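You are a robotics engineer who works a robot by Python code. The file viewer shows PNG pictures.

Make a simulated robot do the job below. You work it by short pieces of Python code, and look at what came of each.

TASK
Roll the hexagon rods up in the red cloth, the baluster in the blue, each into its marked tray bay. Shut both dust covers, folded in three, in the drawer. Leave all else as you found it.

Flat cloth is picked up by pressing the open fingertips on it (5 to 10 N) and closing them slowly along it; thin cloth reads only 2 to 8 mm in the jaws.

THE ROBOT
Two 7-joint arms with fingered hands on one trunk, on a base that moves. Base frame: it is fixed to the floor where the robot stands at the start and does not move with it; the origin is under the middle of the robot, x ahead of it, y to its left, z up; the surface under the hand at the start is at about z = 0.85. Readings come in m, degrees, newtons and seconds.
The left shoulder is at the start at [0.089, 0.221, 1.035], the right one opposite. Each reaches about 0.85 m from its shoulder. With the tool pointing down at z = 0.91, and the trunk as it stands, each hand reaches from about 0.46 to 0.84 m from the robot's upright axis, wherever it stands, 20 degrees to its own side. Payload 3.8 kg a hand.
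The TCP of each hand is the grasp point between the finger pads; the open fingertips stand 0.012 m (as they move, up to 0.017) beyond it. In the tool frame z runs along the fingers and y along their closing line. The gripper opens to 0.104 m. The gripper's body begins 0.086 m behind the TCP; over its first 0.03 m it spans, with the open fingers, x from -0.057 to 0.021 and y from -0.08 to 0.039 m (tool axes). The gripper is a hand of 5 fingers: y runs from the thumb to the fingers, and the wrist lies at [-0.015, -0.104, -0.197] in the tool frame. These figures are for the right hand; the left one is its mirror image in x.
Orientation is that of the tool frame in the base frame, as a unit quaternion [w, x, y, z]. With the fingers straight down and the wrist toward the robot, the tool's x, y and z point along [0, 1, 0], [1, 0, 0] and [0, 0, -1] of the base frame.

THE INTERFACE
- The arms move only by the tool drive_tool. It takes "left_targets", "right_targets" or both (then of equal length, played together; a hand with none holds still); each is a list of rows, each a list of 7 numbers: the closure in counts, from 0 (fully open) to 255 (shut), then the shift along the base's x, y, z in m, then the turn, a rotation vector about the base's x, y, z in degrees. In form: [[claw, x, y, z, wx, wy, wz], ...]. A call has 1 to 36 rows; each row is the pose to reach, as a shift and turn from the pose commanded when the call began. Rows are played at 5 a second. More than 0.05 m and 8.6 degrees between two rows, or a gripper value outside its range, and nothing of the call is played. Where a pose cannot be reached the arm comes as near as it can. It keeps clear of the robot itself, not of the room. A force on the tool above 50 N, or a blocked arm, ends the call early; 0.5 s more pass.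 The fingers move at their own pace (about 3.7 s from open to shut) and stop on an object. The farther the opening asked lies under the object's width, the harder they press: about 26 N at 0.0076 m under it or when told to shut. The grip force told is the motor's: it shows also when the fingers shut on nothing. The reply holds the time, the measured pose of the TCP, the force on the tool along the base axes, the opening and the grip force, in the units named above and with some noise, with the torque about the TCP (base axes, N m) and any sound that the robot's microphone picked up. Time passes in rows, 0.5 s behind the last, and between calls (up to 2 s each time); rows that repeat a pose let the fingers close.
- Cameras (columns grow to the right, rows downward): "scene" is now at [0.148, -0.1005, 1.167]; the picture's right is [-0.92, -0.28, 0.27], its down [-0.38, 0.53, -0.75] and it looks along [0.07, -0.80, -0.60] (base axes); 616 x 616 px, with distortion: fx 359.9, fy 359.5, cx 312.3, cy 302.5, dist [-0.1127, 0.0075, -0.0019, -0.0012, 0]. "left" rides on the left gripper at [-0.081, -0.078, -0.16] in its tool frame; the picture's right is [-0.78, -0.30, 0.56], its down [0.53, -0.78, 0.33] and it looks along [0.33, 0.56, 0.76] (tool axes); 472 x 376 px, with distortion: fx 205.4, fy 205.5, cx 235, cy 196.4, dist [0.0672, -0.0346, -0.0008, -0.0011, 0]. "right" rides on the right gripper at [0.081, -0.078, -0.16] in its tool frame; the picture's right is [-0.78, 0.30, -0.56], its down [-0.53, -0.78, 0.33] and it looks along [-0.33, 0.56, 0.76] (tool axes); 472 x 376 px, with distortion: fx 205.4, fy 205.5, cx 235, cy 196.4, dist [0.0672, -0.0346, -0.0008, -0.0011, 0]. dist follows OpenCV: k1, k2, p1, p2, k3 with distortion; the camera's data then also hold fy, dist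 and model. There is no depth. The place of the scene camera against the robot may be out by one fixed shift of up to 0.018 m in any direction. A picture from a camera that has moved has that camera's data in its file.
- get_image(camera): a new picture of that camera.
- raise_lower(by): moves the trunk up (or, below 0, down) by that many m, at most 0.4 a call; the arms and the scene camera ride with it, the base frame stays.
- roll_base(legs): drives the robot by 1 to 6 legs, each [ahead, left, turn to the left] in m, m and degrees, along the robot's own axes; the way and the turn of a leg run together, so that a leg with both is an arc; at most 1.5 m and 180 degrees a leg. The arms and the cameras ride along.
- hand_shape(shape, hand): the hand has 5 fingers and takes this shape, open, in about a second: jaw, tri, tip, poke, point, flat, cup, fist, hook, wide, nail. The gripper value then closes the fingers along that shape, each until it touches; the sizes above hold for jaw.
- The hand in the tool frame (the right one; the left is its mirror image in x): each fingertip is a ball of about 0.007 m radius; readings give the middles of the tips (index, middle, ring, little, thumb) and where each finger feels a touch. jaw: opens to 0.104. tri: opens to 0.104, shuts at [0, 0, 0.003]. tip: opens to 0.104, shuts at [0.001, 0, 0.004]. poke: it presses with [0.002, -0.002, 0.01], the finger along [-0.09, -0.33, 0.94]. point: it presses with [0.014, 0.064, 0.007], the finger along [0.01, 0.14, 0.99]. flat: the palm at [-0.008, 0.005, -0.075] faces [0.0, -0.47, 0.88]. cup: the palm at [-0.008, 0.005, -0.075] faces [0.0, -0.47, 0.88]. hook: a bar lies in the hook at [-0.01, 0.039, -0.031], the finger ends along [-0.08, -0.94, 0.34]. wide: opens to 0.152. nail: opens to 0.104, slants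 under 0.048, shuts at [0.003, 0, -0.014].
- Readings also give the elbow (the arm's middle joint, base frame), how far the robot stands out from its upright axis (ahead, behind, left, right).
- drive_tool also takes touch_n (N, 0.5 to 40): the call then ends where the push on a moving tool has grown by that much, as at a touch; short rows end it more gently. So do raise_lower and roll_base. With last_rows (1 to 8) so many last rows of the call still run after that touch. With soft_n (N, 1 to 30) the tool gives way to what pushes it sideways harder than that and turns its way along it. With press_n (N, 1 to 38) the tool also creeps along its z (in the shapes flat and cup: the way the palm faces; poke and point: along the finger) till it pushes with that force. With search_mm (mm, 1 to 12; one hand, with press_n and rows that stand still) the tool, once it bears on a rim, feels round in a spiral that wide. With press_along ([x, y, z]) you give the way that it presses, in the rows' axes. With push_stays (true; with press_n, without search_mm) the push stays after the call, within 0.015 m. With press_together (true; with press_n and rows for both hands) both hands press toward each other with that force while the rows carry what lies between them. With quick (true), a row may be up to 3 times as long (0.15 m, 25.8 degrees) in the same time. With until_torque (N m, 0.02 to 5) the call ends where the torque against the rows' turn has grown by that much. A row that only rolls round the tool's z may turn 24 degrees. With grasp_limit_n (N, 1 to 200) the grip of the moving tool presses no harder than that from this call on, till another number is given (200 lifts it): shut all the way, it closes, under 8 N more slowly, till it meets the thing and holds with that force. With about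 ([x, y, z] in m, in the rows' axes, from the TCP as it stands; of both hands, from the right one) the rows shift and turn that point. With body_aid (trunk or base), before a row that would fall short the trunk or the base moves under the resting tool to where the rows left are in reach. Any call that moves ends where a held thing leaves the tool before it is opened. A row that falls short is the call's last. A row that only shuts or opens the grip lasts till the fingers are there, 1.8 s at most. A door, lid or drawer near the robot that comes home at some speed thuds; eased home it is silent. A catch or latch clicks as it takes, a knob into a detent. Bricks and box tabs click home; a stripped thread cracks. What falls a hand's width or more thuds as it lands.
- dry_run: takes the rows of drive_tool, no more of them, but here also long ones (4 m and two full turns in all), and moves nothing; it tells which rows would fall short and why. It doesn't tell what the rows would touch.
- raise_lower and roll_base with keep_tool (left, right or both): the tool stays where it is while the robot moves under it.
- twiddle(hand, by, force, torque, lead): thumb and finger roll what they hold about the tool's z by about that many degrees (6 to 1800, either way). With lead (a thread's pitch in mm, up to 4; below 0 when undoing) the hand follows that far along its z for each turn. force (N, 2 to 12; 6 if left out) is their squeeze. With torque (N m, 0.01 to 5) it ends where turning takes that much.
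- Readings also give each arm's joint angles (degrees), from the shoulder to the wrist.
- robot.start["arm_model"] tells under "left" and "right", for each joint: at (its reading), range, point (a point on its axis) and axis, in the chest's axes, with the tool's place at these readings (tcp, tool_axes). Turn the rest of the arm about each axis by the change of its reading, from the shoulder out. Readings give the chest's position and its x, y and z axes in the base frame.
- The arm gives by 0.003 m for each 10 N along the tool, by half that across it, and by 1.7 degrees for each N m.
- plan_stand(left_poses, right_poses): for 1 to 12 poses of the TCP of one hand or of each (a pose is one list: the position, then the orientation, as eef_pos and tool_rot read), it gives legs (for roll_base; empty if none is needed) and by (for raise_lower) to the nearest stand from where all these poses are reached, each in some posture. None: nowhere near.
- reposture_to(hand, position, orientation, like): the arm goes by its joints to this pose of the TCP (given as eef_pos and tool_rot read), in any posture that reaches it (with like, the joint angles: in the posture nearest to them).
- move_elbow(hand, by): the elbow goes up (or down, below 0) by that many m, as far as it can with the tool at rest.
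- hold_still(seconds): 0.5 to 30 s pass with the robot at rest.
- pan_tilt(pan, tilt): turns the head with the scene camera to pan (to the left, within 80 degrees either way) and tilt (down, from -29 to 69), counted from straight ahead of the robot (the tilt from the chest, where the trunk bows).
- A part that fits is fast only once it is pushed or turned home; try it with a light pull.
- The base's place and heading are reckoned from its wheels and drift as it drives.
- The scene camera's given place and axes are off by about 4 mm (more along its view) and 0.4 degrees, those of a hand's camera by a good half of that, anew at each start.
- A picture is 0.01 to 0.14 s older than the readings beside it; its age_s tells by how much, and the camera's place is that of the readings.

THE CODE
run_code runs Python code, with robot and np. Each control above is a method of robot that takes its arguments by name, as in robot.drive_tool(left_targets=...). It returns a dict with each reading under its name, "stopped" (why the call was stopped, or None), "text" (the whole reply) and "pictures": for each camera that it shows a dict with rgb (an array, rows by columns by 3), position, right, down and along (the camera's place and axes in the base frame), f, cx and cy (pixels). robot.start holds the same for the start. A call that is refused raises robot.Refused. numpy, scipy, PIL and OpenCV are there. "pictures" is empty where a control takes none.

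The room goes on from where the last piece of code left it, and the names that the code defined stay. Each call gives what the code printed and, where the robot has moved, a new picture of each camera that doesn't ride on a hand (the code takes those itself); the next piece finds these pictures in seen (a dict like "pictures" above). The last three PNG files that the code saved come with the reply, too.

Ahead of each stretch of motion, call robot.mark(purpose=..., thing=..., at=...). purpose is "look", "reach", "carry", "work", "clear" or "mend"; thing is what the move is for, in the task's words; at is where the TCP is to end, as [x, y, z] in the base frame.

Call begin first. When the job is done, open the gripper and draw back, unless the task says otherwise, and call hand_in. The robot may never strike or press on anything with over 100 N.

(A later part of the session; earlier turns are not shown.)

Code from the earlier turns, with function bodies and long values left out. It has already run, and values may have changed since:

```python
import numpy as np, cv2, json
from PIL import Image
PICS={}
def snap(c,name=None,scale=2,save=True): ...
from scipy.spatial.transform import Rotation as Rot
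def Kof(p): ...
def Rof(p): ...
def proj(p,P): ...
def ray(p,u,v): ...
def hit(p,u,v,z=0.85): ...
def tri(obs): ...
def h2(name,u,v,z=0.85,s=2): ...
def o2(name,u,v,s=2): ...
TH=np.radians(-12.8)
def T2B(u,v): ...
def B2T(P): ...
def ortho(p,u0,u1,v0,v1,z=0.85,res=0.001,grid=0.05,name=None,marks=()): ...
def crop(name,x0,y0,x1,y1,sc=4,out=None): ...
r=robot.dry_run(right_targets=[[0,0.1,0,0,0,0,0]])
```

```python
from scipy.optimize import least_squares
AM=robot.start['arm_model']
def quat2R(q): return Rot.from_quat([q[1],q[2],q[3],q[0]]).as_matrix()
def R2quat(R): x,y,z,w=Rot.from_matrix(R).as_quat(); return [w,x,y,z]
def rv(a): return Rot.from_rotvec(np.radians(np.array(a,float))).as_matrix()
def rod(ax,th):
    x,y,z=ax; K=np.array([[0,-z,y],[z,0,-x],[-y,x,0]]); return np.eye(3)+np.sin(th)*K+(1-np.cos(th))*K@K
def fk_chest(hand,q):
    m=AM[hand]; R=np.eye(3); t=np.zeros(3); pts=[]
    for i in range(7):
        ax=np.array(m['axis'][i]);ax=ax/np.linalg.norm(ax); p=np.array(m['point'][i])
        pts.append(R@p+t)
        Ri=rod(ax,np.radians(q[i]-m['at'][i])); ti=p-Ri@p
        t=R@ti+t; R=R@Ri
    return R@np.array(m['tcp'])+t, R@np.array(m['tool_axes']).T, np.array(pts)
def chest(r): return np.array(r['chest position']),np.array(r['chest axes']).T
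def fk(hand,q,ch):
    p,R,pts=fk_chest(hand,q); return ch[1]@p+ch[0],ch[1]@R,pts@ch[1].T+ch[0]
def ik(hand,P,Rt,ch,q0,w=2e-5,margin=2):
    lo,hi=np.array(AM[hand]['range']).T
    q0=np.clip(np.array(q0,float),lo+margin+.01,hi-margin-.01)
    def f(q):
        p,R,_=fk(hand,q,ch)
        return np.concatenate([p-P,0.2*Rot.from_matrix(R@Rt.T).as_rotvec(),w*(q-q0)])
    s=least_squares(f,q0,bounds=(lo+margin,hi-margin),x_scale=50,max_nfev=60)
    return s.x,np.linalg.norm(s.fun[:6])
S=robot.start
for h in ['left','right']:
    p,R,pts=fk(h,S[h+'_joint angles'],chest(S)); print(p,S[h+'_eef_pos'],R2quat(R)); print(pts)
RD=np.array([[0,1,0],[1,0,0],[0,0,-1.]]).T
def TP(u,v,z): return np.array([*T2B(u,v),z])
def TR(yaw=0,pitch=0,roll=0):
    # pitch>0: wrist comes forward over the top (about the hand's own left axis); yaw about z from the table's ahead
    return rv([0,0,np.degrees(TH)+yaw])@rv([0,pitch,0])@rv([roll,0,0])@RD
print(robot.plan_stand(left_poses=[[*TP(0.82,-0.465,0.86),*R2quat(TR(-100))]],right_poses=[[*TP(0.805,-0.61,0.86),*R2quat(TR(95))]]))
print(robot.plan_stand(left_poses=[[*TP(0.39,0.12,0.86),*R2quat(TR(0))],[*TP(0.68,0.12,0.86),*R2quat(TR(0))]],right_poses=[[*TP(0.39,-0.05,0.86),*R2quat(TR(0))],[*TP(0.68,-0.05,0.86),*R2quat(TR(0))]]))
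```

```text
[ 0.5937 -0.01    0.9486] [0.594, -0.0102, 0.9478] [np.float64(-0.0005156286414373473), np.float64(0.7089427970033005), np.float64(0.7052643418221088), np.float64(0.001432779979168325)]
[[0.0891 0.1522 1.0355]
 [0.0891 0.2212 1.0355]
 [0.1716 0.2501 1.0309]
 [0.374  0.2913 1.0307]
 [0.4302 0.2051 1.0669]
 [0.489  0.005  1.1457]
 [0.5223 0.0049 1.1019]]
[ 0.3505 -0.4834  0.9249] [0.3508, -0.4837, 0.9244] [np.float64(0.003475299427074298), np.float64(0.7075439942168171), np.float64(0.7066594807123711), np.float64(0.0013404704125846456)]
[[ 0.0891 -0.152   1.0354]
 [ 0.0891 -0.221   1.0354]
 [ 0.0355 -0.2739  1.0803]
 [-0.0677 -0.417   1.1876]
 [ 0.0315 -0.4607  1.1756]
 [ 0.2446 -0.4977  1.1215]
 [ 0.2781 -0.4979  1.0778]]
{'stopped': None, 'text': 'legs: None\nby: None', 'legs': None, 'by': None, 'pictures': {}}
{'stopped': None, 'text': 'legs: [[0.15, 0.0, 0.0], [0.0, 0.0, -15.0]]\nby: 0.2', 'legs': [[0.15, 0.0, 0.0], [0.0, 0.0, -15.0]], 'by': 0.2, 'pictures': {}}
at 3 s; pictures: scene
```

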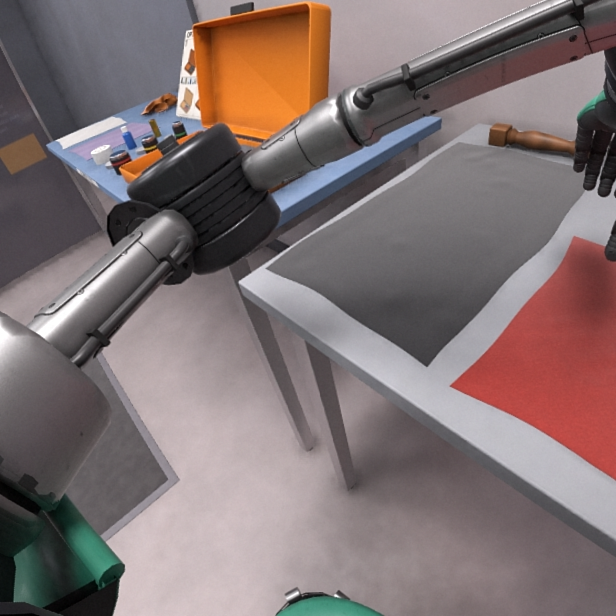

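```python
def show(r,keys=('t','stopped','eef_pos','tool_rot','force','wrist_torque','finger_gap','grip_force','joint angles','elbow'),hands=('left','right')):
    global S
    S=r
    print('t',r.get('t'),'stopped:',r.get('stopped'))
    for h in hands:
        P=np.array(r[h+'_eef_pos']); 
        print(h,'T',np.array([*B2T(P),P[2]]),'F',r[h+'_force'],'Tq',r[h+'_wrist_torque'],'gap',r[h+'_finger_gap'],'gf',r[h+'_grip_force'],'q',r[h+'_joint angles'])
    known=('t:','left_','right_','trunk','robot x','stands','chest','head pan')
    for l in r['text'].split('\n'):
        if not l.startswith(known) or 'touch' in l or 'mean' in l: print('  >',l)
def base_T(r=None):
    x,y,h=(r or S)['robot x, y, heading']; return np.array([*B2T([x,y]),h-np.degrees(TH)])
def leg_to(u,v,hd=0):
    # one arc leg from the present stand to the stand (u,v,hd) in table axes
    x,y,h=S['robot x, y, heading']; d=T2B(u,v)-np.array([x,y]); h=np.radians(h)
    d=np.array([d[0]*np.cos(h)+d[1]*np.sin(h),-d[0]*np.sin(h)+d[1]*np.cos(h)])
    a=np.radians(hd)+TH-h
    if abs(a)>1e-4:
        V=np.array([[np.sin(a),-(1-np.cos(a))],[1-np.cos(a),np.sin(a)]])/a; d=np.linalg.solve(V,d)
    return [float(d[0]),float(d[1]),float(np.degrees(a))]
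robot.mark(purpose='reach',thing='hexagon rods',at=TP(0.8,-0.61,1.1).tolist())
r=robot.raise_lower(by=0.2); show(r); print(r['chest position'],r['chest axes'],r['trunk travel left (down, up)'],r['stands out'])
r=robot.roll_base(legs=[leg_to(0.0,-0.45,0)]); show(r); print(base_T())
r=robot.pan_tilt(pan=-12,tilt=42); S=r
p=snap('scene','s3'); print({k:v for k,v in p.items() if k!='rgb'})
```

```text
t 6.3 stopped: None
left T [0.5821 0.1216 1.1455] F [-0.1, -0.1, 0.3] Tq [0.01, 0.01, 0.01] gap 0.1036 gf 0.0 q [75.6, 6.3, -49.8, 77.1, 30.7, -97.3, 45.7]
right T [ 0.4496 -0.3942  1.1231] F [-0.1, 0.3, 0.0] Tq [-0.04, -0.03, -0.02] gap 0.1036 gf 0.0 q [19.4, 146.7, -45.2, 120.6, -17.9, 22.1, 142.8]
[-0.0162, -0.0004, 1.2563] [[0.9989, 0.0001, -0.046], [-0.0001, 1.0, 0.0003], [0.046, -0.0003, 0.9989]] [-0.328, 0.129] [0.67, 0.32, 0.31, 0.55]
t 9.6 stopped: None
left T [ 0.5936 -0.4664  1.1478] F [0.4, -0.2, 0.1] Tq [0.02, 0.05, -0.02] gap 0.1036 gf 0.1 q [75.8, 6.3, -49.8, 77.1, 30.7, -97.4, 45.7]
right T [ 0.3501 -0.9401  1.1236] F [0.1, -0.1, -0.2] Tq [0.01, 0.02, 0.0] gap 0.1036 gf 0.0 q [19.6, 146.7, -45.2, 120.6, -17.9, 22.2, 142.8]
[-0.0031 -0.4539  0.1   ]
{'position': array([ 0.0073, -0.4871,  1.3789]), 'right': array([-0.42  , -0.9075,  0.0095]), 'down': array([-0.6401,  0.2888, -0.712 ]), 'along': array([ 0.6434, -0.3051, -0.7021]), 'f': 359.9, 'cx': 312.3, 'cy': 302.5, 'fy': 359.5, 'dist': array([-0.1127,  0.0075, -0.0019, -0.0012,  0.    ]), 'model': 'radial', 'age_s': 0.111}
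at 11 s; pictures: scene, s3.png
```

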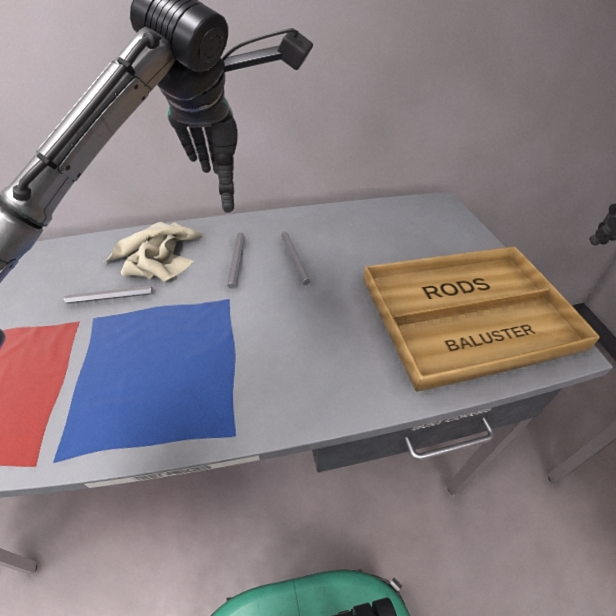

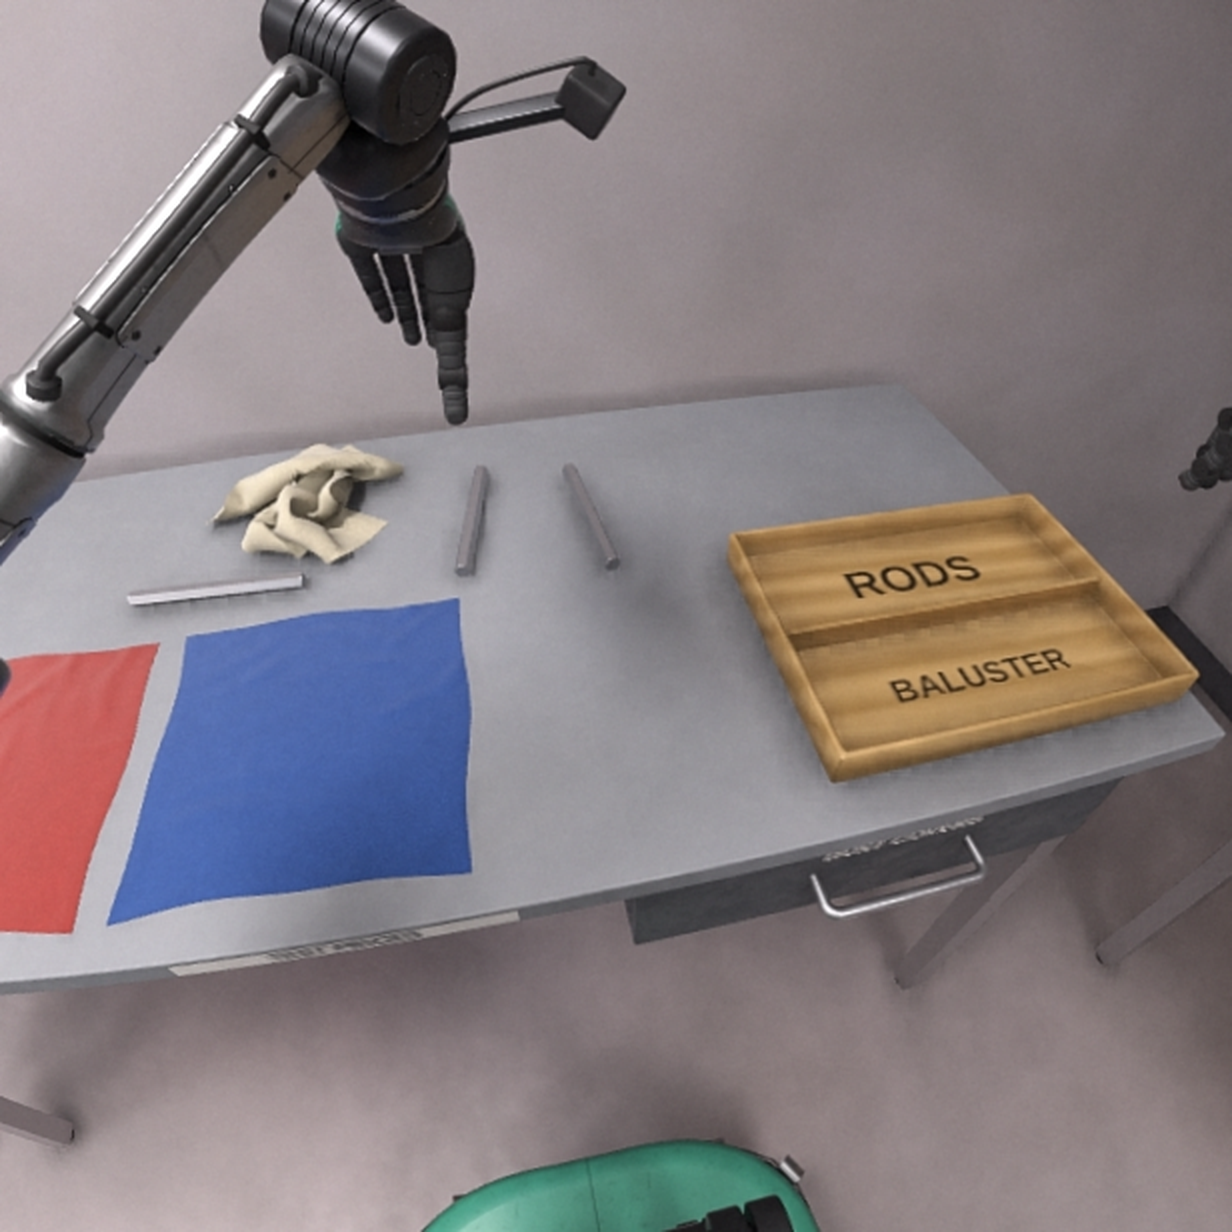

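```python
ortho(PICS['s3'],0.25,1.1,-1.25,0.05,name='o3')
crop('s3',95,205,330,310,5.5,'c1')
crop('s3',300,380,616,500,4,'c2')
def T3(P): return np.array([*B2T(P),P[2]])
for n,obs in dict(trayNLtop=[o2('s3',838,768),o2('s0',684,416)],trayNRtop=[o2('s3',1197,675),o2('s0',794,355)],trayNLbot=[o2('s3',833,781),o2('s0',673,448)],
   tNR=[o2('s3',1224,735),o2('s0',816,389)],blueFR=[o2('s3',459,599),o2('s1',1036,458)],blueNL=[o2('s3',108,925),o2('s1',822,809)],blueFL=[o2('s3',188,636),o2('s1',714,448)],
   Bn=[o2('s3',464,569),o2('s1',1024,429),o2('s0',208,381)],Cn=[o2('s3',613,563),o2('s1',1180,450)]).items():
    X,e=tri(obs); print(n,T3(X),np.round(e,4))
print(T3(hit(PICS['s3'],330,572,0.3)),T3(hit(PICS['s3'],330,572,0.2)))
```

```text
trayNLtop [ 0.3783 -0.7032  0.904 ] [0.0023 0.0023]
trayNRtop [ 0.3852 -1.0837  0.9035] [0.0013 0.0013]
trayNLbot [ 0.3845 -0.7123  0.8655] [0.0012 0.0012]
tNR [ 0.3386 -1.1037  0.867 ] [0.0009 0.0009]
blueFR [ 0.674  -0.4204  0.861 ] [0.0019 0.0019]
blueNL [ 0.3762 -0.131   0.8509] [0.001 0.001]
blueFL [ 0.6814 -0.1382  0.8546] [0.0017 0.0017]
Bn [ 0.7133 -0.429   0.8639] [0.0005 0.003  0.0035]
Cn [ 0.6862 -0.5862  0.8711] [0.0017 0.0017]
[ 0.2208 -0.553   0.3   ] [ 0.2306 -0.5603  0.2   ]
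at 11 s; pictures: o3.png, c1.png, c2.png
```

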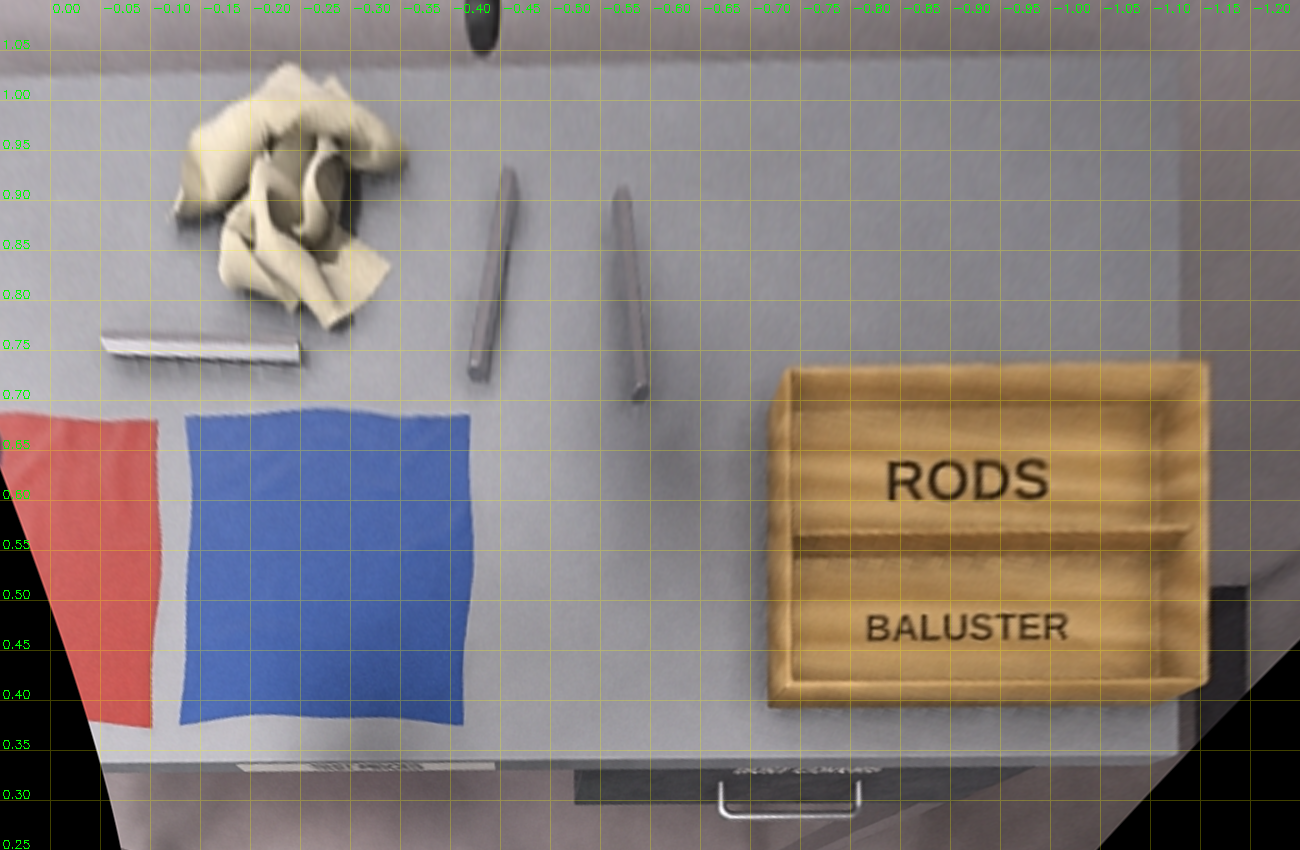

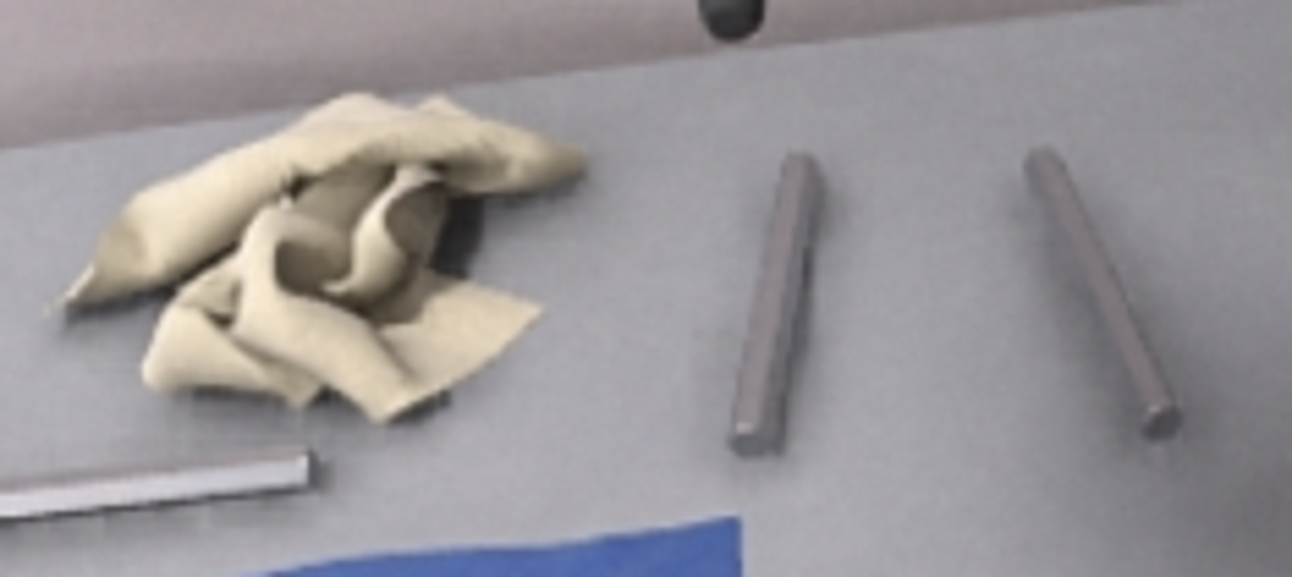

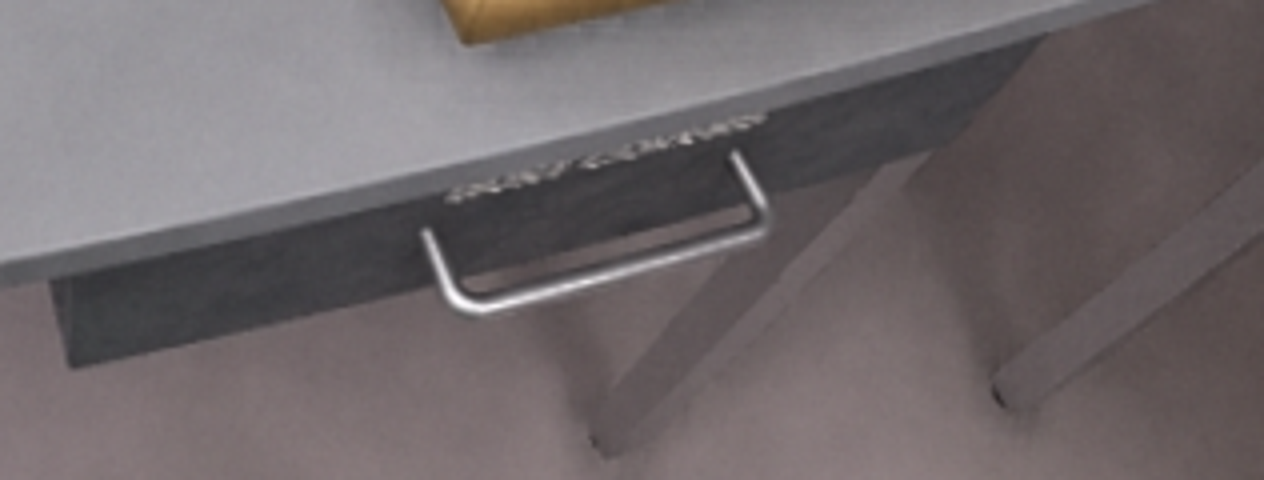

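```python
robot.mark(purpose='look',thing='room between the trunk and the table',at=S['right_eef_pos'])
r=robot.pan_tilt(pan=0,tilt=66); S=r
p=snap('scene','s4'); print({k:v for k,v in p.items() if k!='rgb'})
for vv in [400,450,500,550,600]:
    print(vv,[T3(hit(p,312,vv,z))[0].round(3) for z in (1.1,0.85,0.7,0.5,0.3)])
```

```text
{'position': array([-0.0177, -0.4607,  1.3451]), 'right': array([-0.222 , -0.975 , -0.0001]), 'down': array([-0.9084,  0.2069, -0.3634]), 'along': array([ 0.3544, -0.0806, -0.9316]), 'f': 359.9, 'cx': 312.3, 'cy': 302.5, 'fy': 359.5, 'dist': array([-0.1127,  0.0075, -0.0019, -0.0012,  0.    ]), 'model': 'radial', 'age_s': 0.127}
400 [np.float64(0.111), np.float64(0.137), np.float64(0.153), np.float64(0.174), np.float64(0.194)]
450 [np.float64(0.079), np.float64(0.072), np.float64(0.069), np.float64(0.063), np.float64(0.058)]
500 [np.float64(0.048), np.float64(0.011), np.float64(-0.011), np.float64(-0.041), np.float64(-0.071)]
550 [np.float64(0.019), np.float64(-0.048), np.float64(-0.088), np.float64(-0.141), np.float64(-0.195)]
600 [np.float64(-0.01), np.float64(-0.106), np.float64(-0.164), np.float64(-0.241), np.float64(-0.318)]
at 12 s; pictures: scene, s4.png
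```

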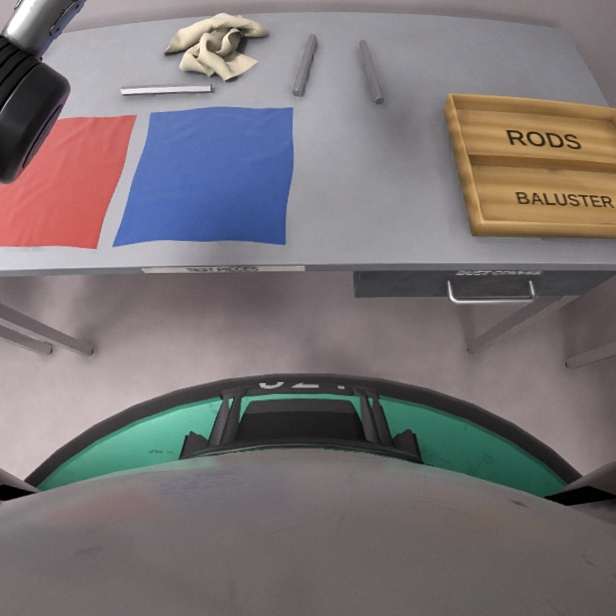

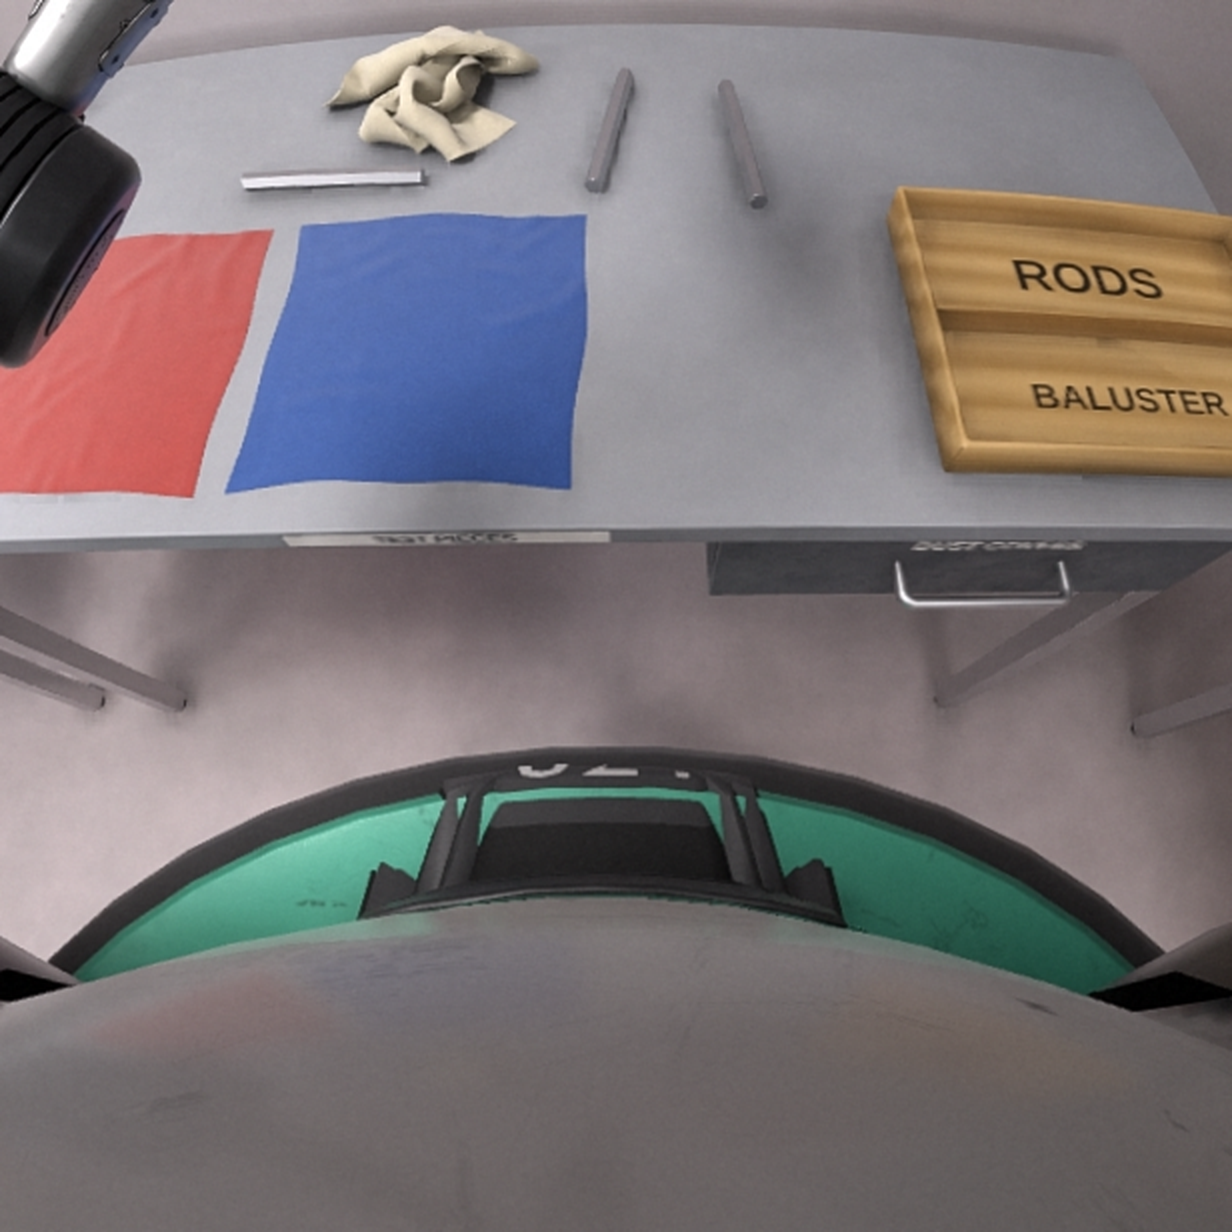

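```python
def chest_at(u,v,hd,dz):
    x=0.0509+(-0.0162-0.0509)*dz/0.2; z=1.0463+0.21*dz/0.2; bow=16.16+(2.64-16.16)*dz/0.2
    Rz=rv([0,0,np.degrees(TH)+hd]); return (TP(u,v,z)+Rz@np.array([x,0,0]),Rz@rv([0,bow,0]))
QL=[50,40,-20,60,0,-60,0]; QR=[50,40,20,60,0,60,0]
for n,(nu,fu) in dict(B=((596,186),(626,73)),C=((758,201),(725,84)),A=((243,182),(424,177))).items():
    a=T3(h2('s4',*nu,0.859)); b=T3(h2('s4',*fu,0.862)); print(n,a,b,np.linalg.norm(a-b),(a+b)/2,np.degrees(np.arctan2(b[1]-a[1],b[0]-a[0])))
for n,(nu,fu) in dict(B=((464,569),(481,470)),C=((613,563),(569,468)),A=((129,599),(303,581))).items():
    a=T3(h2('s3',*nu,0.859)); b=T3(h2('s3',*fu,0.862)); print(n,a,b,np.linalg.norm(a-b),(a+b)/2,np.degrees(np.arctan2(b[1]-a[1],b[0]-a[0])))
def best_ik(hand,P,R,ch,n=12,seed=0):
    rng=np.random.default_rng(seed); lo,hi=np.array(AM[hand]['range']).T; out=[]
    for i in range(n):
        q,e=ik(hand,P,R,ch,(lo+hi)/2+(rng.random(7)-.5)*(hi-lo)*.6,w=1e-5); out.append((round(e,4),q.round(0)))
    return sorted(out,key=lambda t:t[0])
for dz in [0.0,0.05,0.1]:
    ch=chest_at(0.15,-0.45,0,dz)
    print(dz,'L',ik('left',TP(0.81,-0.443,0.862),TR(-98),ch,S['left_joint angles']),'R',ik('right',TP(0.79,-0.58,0.862),TR(95),ch,S['right_joint angles']))
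for dz in [0.05,0.1,0.2]:
  for u in [0.05,0.15]:
    ch=chest_at(u,0.04,0,dz)
    print(dz,u,'L',ik('left',TP(0.45,0.04,0.862),TR(0),ch,S['left_joint angles']),'R',ik('right',TP(0.49,0.04,0.862),TR(0),ch,[60,60,40,90,-30,70,-40]))
```

```text
B [ 0.7188 -0.425   0.859 ] [ 0.9094 -0.4551  0.862 ] 0.19292376740091308 [ 0.8141 -0.4401  0.8605] -8.977375095426249
C [ 0.6991 -0.5838  0.859 ] [ 0.8905 -0.5643  0.862 ] 0.19239218862695717 [ 0.7948 -0.5741  0.8605] 5.801220365003895
A [ 0.7475 -0.0562  0.859 ] [ 0.7342 -0.2523  0.862 ] 0.19656866731523612 [ 0.7408 -0.1543  0.8605] -93.87357459855329
B [ 0.7198 -0.4283  0.859 ] [ 0.9033 -0.4592  0.862 ] 0.18611033413945166 [ 0.8115 -0.4437  0.8605] -9.535104829540034
C [ 0.6972 -0.589   0.859 ] [ 0.885  -0.5695  0.862 ] 0.1888328078808701 [ 0.7911 -0.5793  0.8605] 5.912237275250848
A [ 0.7459 -0.0612  0.859 ] [ 0.7321 -0.2554  0.862 ] 0.19471975289227192 [ 0.739  -0.1583  0.8605] -94.05342912752218
0.0 L (array([ 92.7916,  -2.4691, -28.5156,  33.125 ,  64.962 , -96.9232, -72.4363]), np.float64(6.037173962667783e-05)) R (array([-64.    , 145.    ,  76.5347,  63.7741, -44.0561,  71.2748, 105.9868]), np.float64(0.012688539220957742))
0.05 L (array([ 94.9444,  -6.6412, -37.6662,  11.6083,  73.1418, -87.22  , -84.6603]), np.float64(0.0031562171656106222)) R (array([ 94.5878,  25.601 , -77.6466,  47.1751, -65.5277,  81.7684, 103.4137]), np.float64(6.548961895990533e-05))
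0.1 L (array([ 87.2298,  -6.1149, -43.1734,  11.019 ,  77.6653, -80.0016, -88.3614]), np.float64(0.017202085650175232)) R (array([-64.    , 145.    ,  48.8148,  72.946 , -23.5162,  46.1183,  89.6927]), np.float64(0.05764094220662956))
0.05 0.05 L (array([  65.8961,   24.8775,  -68.0373,  132.6146,   26.3649, -112.9953,   79.1362]), np.float64(1.5335448272863912e-05)) R (array([  83.3675,   29.5793,  -79.2561,  126.106 , -140.8501,  100.5899,  -93.4209]), np.float64(2.4717347041872626e-05))
0.05 0.15 L (array([  94.4855,   19.4418,  -92.3548,  142.    ,   50.2733, -113.    ,  115.5889]), np.float64(0.012557365652284585)) R (array([  89.1901,   26.6727,  -88.1771,  141.125 , -136.768 ,  109.4171,  -74.7806]), np.float64(3.078117871041645e-05))
0.1 0.05 L (array([  49.2181,   24.4434,  -65.2021,  127.8731,   13.13  , -106.1656,   70.6851]), np.float64(1.1073377539595687e-05)) R (array([  73.3945,   29.8696,  -81.9981,  121.2075, -149.1146,   94.5021,  -95.3868]), np.float64(2.5512879279474147e-05))
0.1 0.15 L (array([  67.9432,   26.4835,  -90.1441,  141.3722,   23.4564, -113.    ,   99.7658]), np.float64(3.22630162938787e-05)) R (array([  77.402 ,   28.868 ,  -92.5692,  136.6245, -149.19  ,  104.2231,  -79.0738]), np.float64(3.284197594608484e-05))
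0.2 0.05 L (array([ 38.5159,  26.5701, -72.0393, 112.823 ,   6.8706, -87.0919,  73.5216]), np.float64(1.2565168281388055e-05)) R (array([  55.4279,   27.3761,  -84.6187,  105.8617, -161.5004,   80.4625,  -98.2016]), np.float64(2.4982656013676594e-05))
0.2 0.15 L (array([ 34.6841,  30.0145, -82.1866, 126.7706,  -1.0145, -96.4051,  83.1262]), np.float64(1.533372377862281e-05)) R (array([  64.132 ,   29.0949, -102.5673,  121.8508, -161.9999,   88.625 ,  -78.9168]), np.float64(4.11104295824659e-05))
at 12 s; pictures: none, as the robot has not moved
```

```python
from scipy.spatial.transform import Slerp
from scipy.interpolate import PchipInterpolator
CMD={}; CLAW={'left':0.,'right':0.}
def sync(r=None,hands=('left','right')):
    r=r or S
    for h in hands: CMD[h]=(np.array(r[h+'_eef_pos']),quat2R(r[h+'_tool_rot']))
sync()
def cnt(gap): return float(np.clip(255*(1-gap/0.104),0,255))
def tpose(h,meas=False):
    P,R=(np.array(S[h+'_eef_pos']),quat2R(S[h+'_tool_rot'])) if meas else CMD[h]
    M=rv([0,0,-np.degrees(TH)])@R@RD.T
    return T3(P),Rot.from_matrix(M).as_euler('ZYX',degrees=True)
def W(u,v,z,yaw=0,pitch=0,roll=0,c=None): return (TP(u,v,z),TR(yaw,pitch,roll),c)
def mkrows(wps,vmax=0.035,amax=7.0,n=None,ease=True,hold=0):
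    # wps: {hand:[(P,R,claw),...]} same count for each hand
    hs=list(wps); m=len(wps[hs[0]]); seq={}
    for h in hs:
        P0,R0=CMD[h]; c=CLAW[h]; L=[(P0,R0,c)]
        for P,R,cc in wps[h]:
            c=c if cc is None else cc; L.append((np.array(P,float),R,c))
        seq[h]=L
    seg=[max(max(np.linalg.norm(seq[h][i+1][0]-seq[h][i][0])/vmax,np.degrees(Rot.from_matrix(seq[h][i+1][1]@seq[h][i][1].T).magnitude())/amax,0.05) for h in hs) for i in range(m)]
    s=np.concatenate([[0],np.cumsum(seg)])
    N=n or max(1,int(np.ceil(s[-1]*(1.25 if ease else 1))))
    while True:
        x=np.arange(1,N+1)/N
        if ease and N>=4:
            g=np.linspace(0,1,401); vel=np.clip(np.minimum(g,1-g)/0.2,0.15,1); cs=np.concatenate([[0],np.cumsum((vel[1:]+vel[:-1])/2)]); x=np.interp(x,g,cs/cs[-1])
        t=np.clip(x*s[-1],0,s[-1]); out={}; ok=True
        for h in hs:
            L=seq[h]; P=PchipInterpolator(s,np.array([l[0] for l in L]))(t); Rs=Slerp(s,Rot.from_matrix([l[1] for l in L]))(t); C=np.interp(t,s,[l[2] for l in L])
            rvv=(Rs*Rot.from_matrix(L[0][1]).inv()).as_rotvec(degrees=True)
            rows=np.column_stack([C,P-L[0][0],rvv]); 
            dp=np.linalg.norm(np.diff(np.vstack([np.zeros(3),rows[:,1:4]]),axis=0),axis=1).max()
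            da=np.linalg.norm(np.diff(np.vstack([np.zeros(3),rows[:,4:7]]),axis=0),axis=1).max()
            if dp>0.049 or da>8.4: ok=False
            out[h]=np.vstack([rows]+[rows[-1:]]*hold)
        if ok or N>80: break
        N+=1
    return out
def dry(wps,**k):
    rows=mkrows(wps,**k)
    n=len(next(iter(rows.values())))
    if n>36:
        idx=np.linspace(0,n-1,36).round().astype(int); rows={h:v[idx] for h,v in rows.items()}
    r=robot.dry_run(**{h+'_targets':v.tolist() for h,v in rows.items()})
    print('DRY',n,'rows:',' | '.join(l for l in r['text'].split('\n') if 'fingertips' not in l)); return r
def play(rows,quiet=False,**opt):
    r=robot.drive_tool(**{h+'_targets':np.array(v).tolist() for h,v in rows.items()},**opt)
    for h,v in rows.items():
        l=np.array(v[-1]); P0,R0=CMD[h]; CMD[h]=(P0+l[1:4],rv(l[4:7])@R0); CLAW[h]=float(l[0])
    for h in rows:
        if r['stopped'] or 'press_n' in opt or 'soft_n' in opt or np.linalg.norm(CMD[h][0]-r[h+'_eef_pos'])>0.008: sync(r,[h])
    global S; S=r
    if not quiet: show(r,hands=tuple(rows))
    return r
def go(wps,vmax=0.035,amax=7.0,n=None,ease=True,hold=0,check=True,quiet=False,**opt):
    rows=mkrows(wps,vmax,amax,n,ease,hold)
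    if check:
        d=robot.dry_run(**{h+'_targets':v.tolist() for h,v in rows.items()})
        if not d['text'].startswith('every row is in reach'): raise RuntimeError(d['text'])
    return play(rows,quiet,**opt)
def rollto(u,v,hd=0,**k):
    r=robot.roll_base(legs=[leg_to(u,v,hd)],**k); show(r); sync(r); print('base',base_T()); return r
def trunk(by,**k):
    r=robot.raise_lower(by=by,**k); show(r); sync(r); print(r['chest position'],r['trunk travel left (down, up)']); return r
def head(pan,tilt):
    global S
    S=robot.pan_tilt(pan=pan,tilt=tilt)
print(tpose('left'),tpose('right'))
dry({'left':[W(0.58,-0.27,1.14,-99,c=cnt(0.04))]})
print(ik('right',TP(0.57,-0.60,1.13),TR(96),chest(S),[80,30,-70,60,100,-80,-70]))
print(ik('right',TP(0.79,-0.577,0.862),TR(96),chest_at(0.15,-0.45,0,0.03),[80,30,-70,60,100,-80,-70]))
print(ik('right',TP(0.79,-0.577,0.862),TR(96),chest_at(0.15,-0.45,0,0.03),[60,60,-70,60,50,-80,-70]))
dry({'right':[W(0.57,-0.62,1.13,96,c=cnt(0.04))]})
```

```text
(array([ 0.5939, -0.4633,  1.1478]), array([-0.2742, -0.0344,  0.4117])) (array([ 0.3505, -0.9368,  1.1245]), array([-0.0215, -0.5372, -0.4287]))
DRY 18 rows: every row is in reach
(array([ 87.9486,  29.5557, -64.9549,  54.799 , 108.5029, -93.4526, -67.8522]), np.float64(3.679709841836518e-06))
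(array([ 92.2001,  25.1795, -64.6778,  50.2424, 104.2056, -87.5481, -73.0584]), np.float64(6.267193539506951e-06))
(array([ 84.9894,  20.5507, -45.6246,  50.2489,  87.5815, -94.7575, -72.3131]), np.float64(1.2791212209327467e-05))
DRY 18 rows: right hand would fall short: row 18 (row 18: joint 1, 2 at its end (1 is at the shoulder); short by 0.007 m and 1.0 degrees; another posture of the arm reaches the last pose; with body_aid the robot looks for a place from which the rows are in reach)
at 12 s; pictures: scene
```

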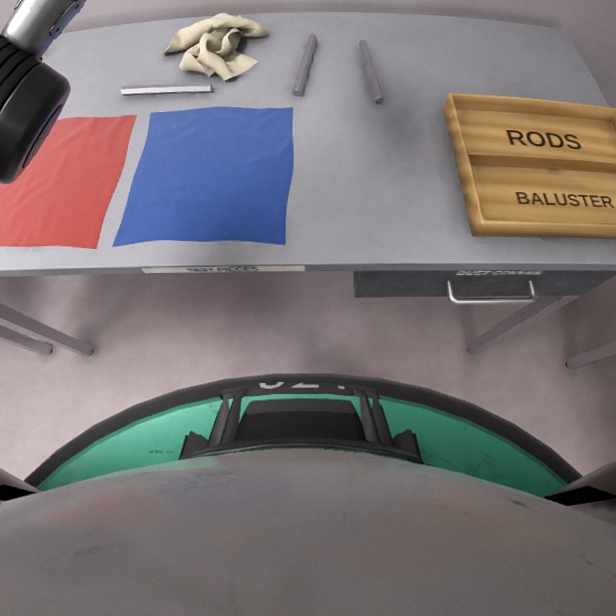

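```python
robot.mark(purpose='reach',thing='hexagon rods',at=TP(0.792,-0.577,0.865).tolist())
go({'left':[W(0.57,-0.32,1.14,-99,c=cnt(0.042))]})
r=robot.reposture_to(hand='right',position=TP(0.58,-0.58,1.13).tolist(),orientation=[float(x) for x in R2quat(TR(96))],like=[88,30,-65,55,108,-93,-68]); show(r); sync(r)
rollto(0.15,-0.45)
trunk(-0.17)
head(0,25)
snap('scene','s5'); snap('right','r5'); snap('left','l5')
print(S['left_fingertips'])
```

```text
t 16.5 stopped: None
left T [ 0.5694 -0.3198  1.1395] F [0.0, -0.2, 0.3] Tq [0.05, -0.01, -0.02] gap 0.042 gf 0.1 q [78.8, 18.6, -36.5, 52.0, 84.0, -106.7, -68.6]
  > left joints allow a turn about the tool's z of: [20.0, -210.0]
t 22.4 stopped: None
left T [ 0.5699 -0.3198  1.1397] F [-0.1, -0.1, 0.2] Tq [0.02, -0.02, 0.0] gap 0.042 gf 0.0 q [79.0, 18.6, -36.5, 51.9, 84.0, -106.7, -68.4]
right T [ 0.5804 -0.5803  1.1298] F [0.0, -0.1, 0.0] Tq [0.01, 0.0, 0.0] gap 0.1039 gf 0.0 q [88.8, 25.1, -64.9, 49.9, 107.3, -93.2, -68.4]
t 24.9 stopped: None
left T [ 0.721  -0.3195  1.1393] F [0.0, -0.5, 0.4] Tq [0.08, -0.03, -0.01] gap 0.042 gf 0.1 q [79.0, 18.6, -36.5, 51.9, 84.0, -106.7, -68.4]
right T [ 0.7305 -0.58    1.1289] F [-0.3, 0.0, 0.2] Tq [-0.02, -0.04, -0.03] gap 0.1039 gf 0.0 q [88.8, 25.3, -64.9, 50.2, 107.3, -93.1, -68.2]
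base [ 0.1532 -0.451  -0.3   ]
t 27.6 stopped: None
left T [ 0.7193 -0.3195  0.9723] F [-0.1, 0.0, 0.5] Tq [0.02, -0.04, 0.0] gap 0.042 gf 0.1 q [78.5, 18.9, -22.4, 73.4, 78.7, -115.1, -57.1]
right T [ 0.7288 -0.5809  0.9621] F [0.0, 0.1, -0.2] Tq [0.01, 0.01, 0.0] gap 0.1039 gf 0.1 q [80.6, 23.3, -30.8, 72.3, 84.4, -107.7, -55.2]
[0.0819, -0.4817, 1.08] [-0.157, 0.299]
[[-0.0052, 0.0273, 0.0036], [0.0106, 0.028, 0.0034], [0.0278, 0.0288, -0.0006], [0.0413, 0.0309, -0.0117], [0.0007, -0.0296, 0.0031]]
at 29 s; pictures: scene, s5.png, r5.png, l5.png
```

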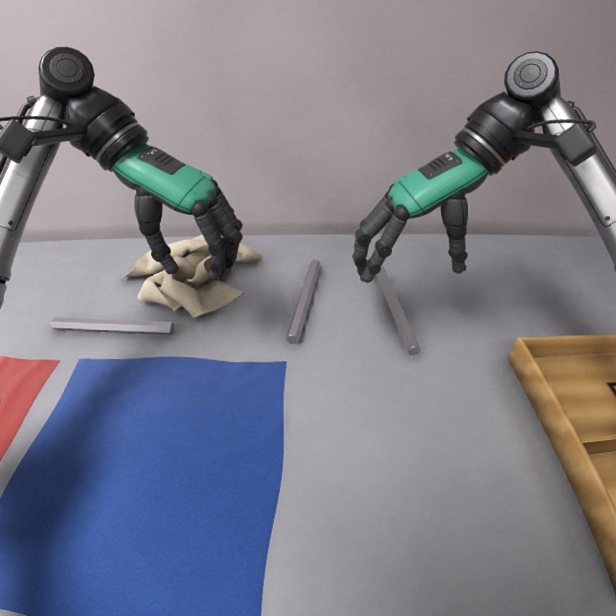

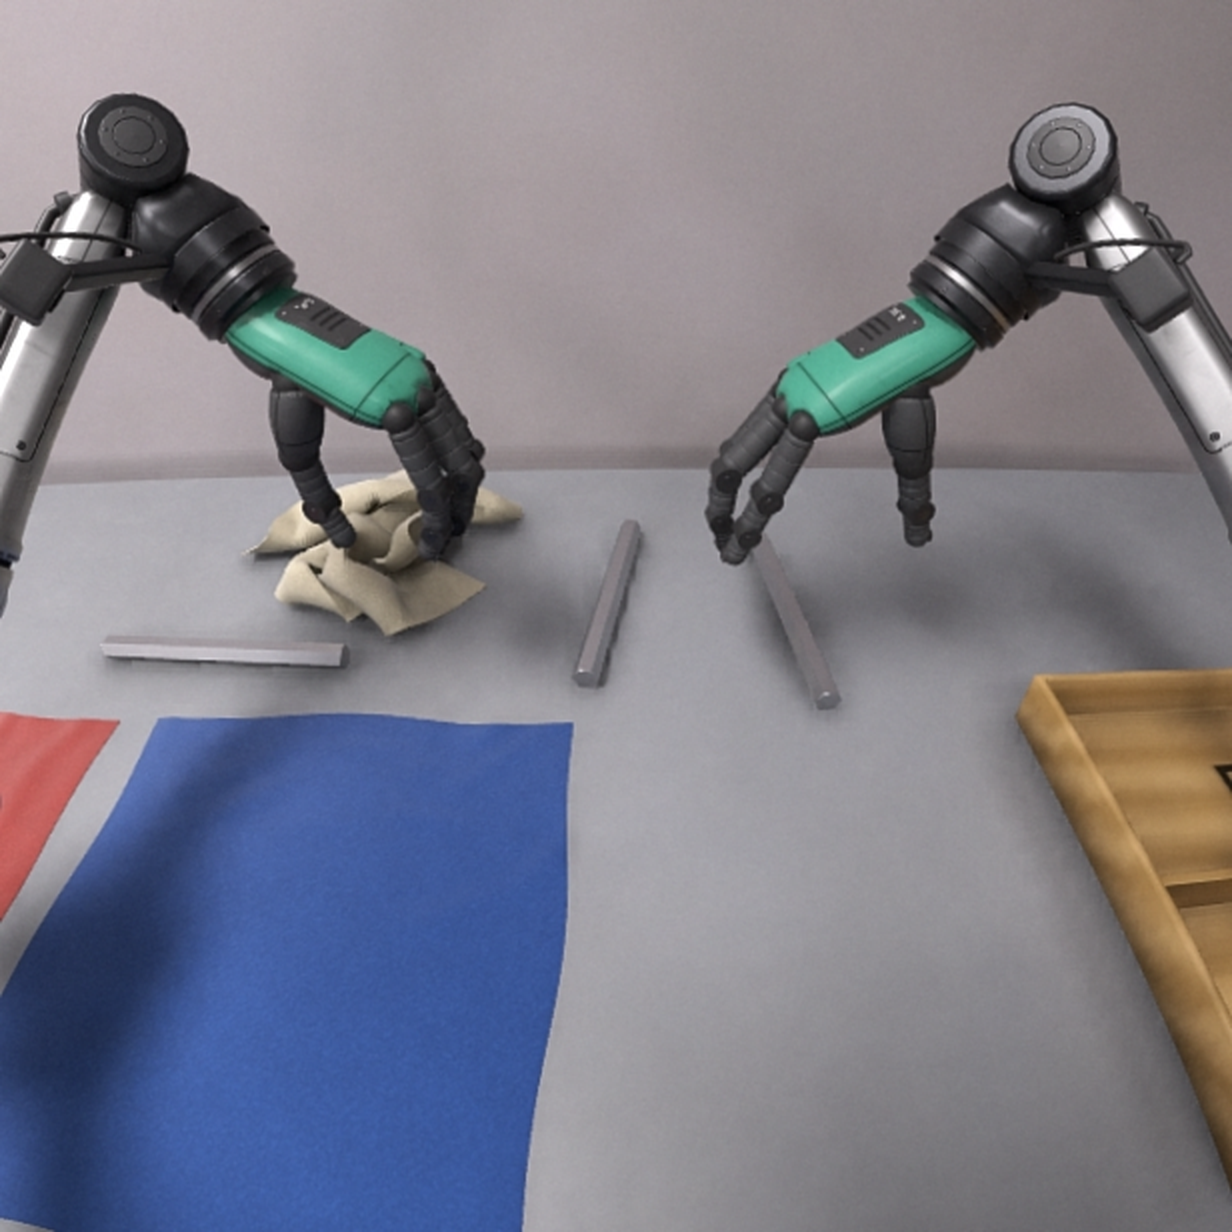

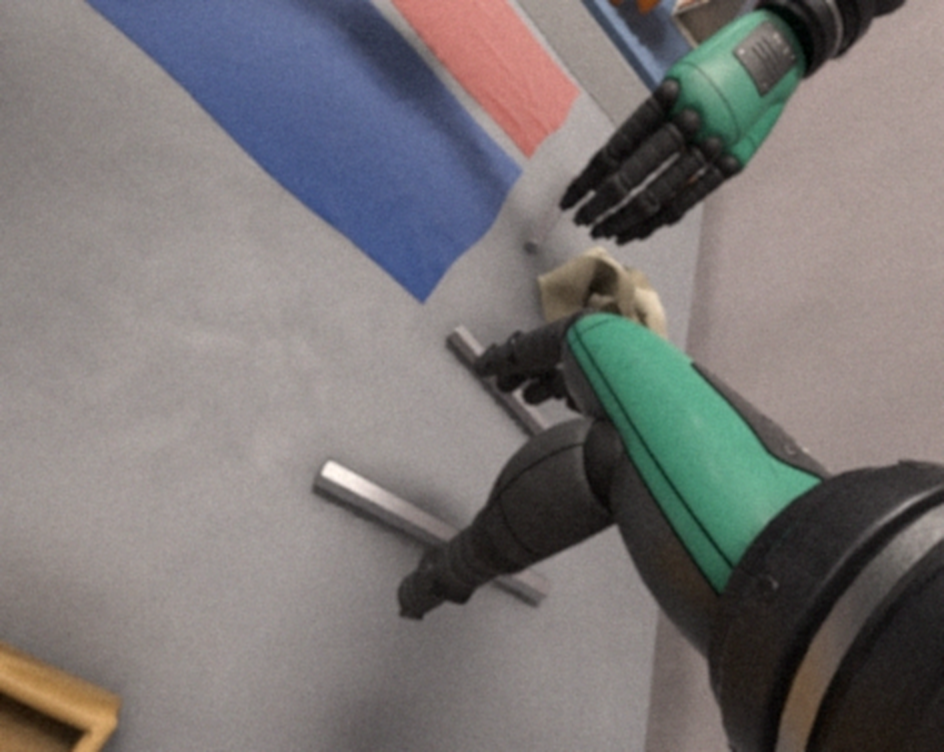

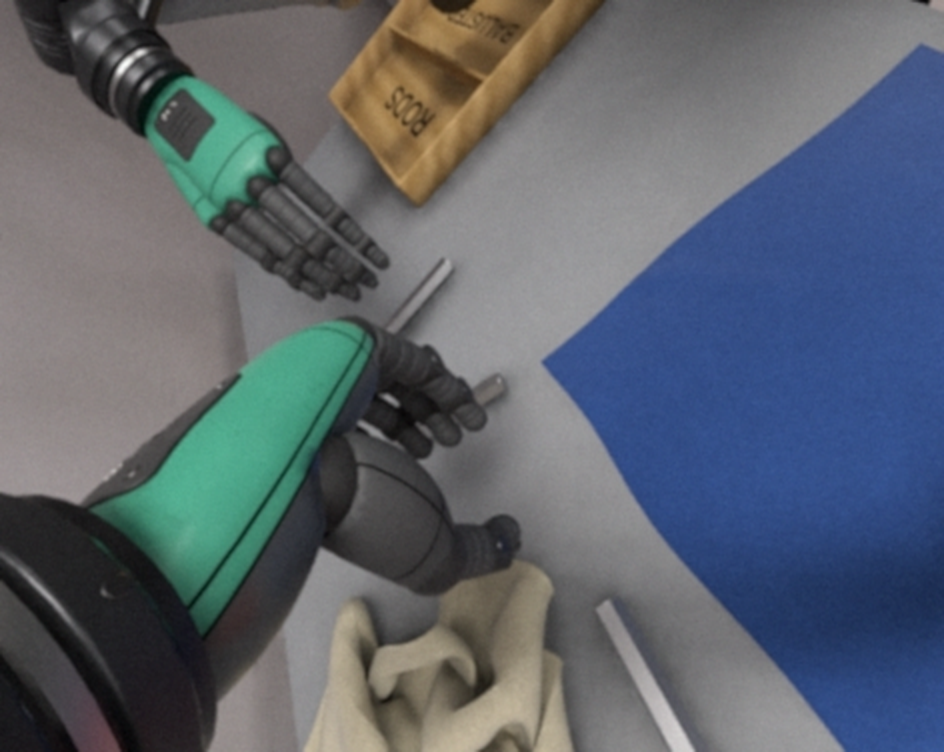

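```python
def tips(h,r=None):
    r=r or S; return np.array(r[h+'_fingertips'])@quat2R(r[h+'_tool_rot']).T+np.array(r[h+'_eef_pos'])
def overlay(name,pts,out,box=None,sc=3):
    p=PICS[name]; H,Wd=p['rgb'].shape[:2]; box=box or (0,0,Wd,H)
    im=np.array(crop(name,*box,sc))
    for q in proj(p,pts): cv2.drawMarker(im,(int(round((q[0]-box[0]+.5)*sc-.5)),int(round((q[1]-box[1]+.5)*sc-.5))),(255,0,255),0,9,1)
    Image.fromarray(im).save(out+'.png')
allt=np.vstack([tips('left'),tips('right')])
overlay('s5',allt,'c1',(120,200,500,370),3.4)
overlay('r5',allt,'c2',(130,70,350,320),4)
overlay('l5',allt,'c3',(120,100,340,330),4)
print('C near',T3(h2('r5',320,479,0.859)),T3(h2('s5',826,699,0.859)),T3(h2('l5',447,264,0.859)))
print('C far',T3(h2('r5',543,593,0.859)))
print('B near',T3(h2('r5',455,335,0.859)),T3(h2('s5',586,676,0.859)),T3(h2('l5',498,385,0.859)))
print('B far',T3(h2('s5',631,524,0.864)))
for obs in ([o2('r5',425,303),o2('l5',541,361)],[o2('r5',425,303),o2('s5',574,723)],[o2('l5',541,361),o2('s5',574,723)]):
    X,e=tri(obs);print('blueFR',T3(X),e)
```

```text
C near [ 0.6898 -0.5886  0.859 ] [ 0.6929 -0.587   0.859 ] [ 0.6886 -0.5942  0.859 ]
C far [ 0.8771 -0.5681  0.859 ]
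B near [ 0.7135 -0.4258  0.859 ] [ 0.7161 -0.4264  0.859 ] [ 0.7158 -0.4317  0.859 ]
B far [ 0.9037 -0.4589  0.864 ]
blueFR [ 0.6766 -0.4209  0.8593] [0.0006392733736306954, 0.0006392733736304699]
blueFR [ 0.6767 -0.4194  0.8563] [0.00121510872314996, 0.0012151087231500163]
blueFR [ 0.6753 -0.4209  0.8577] [0.001166866143060738, 0.0011668661430606516]
at 29 s; pictures: c1.png, c2.png, c3.png
```

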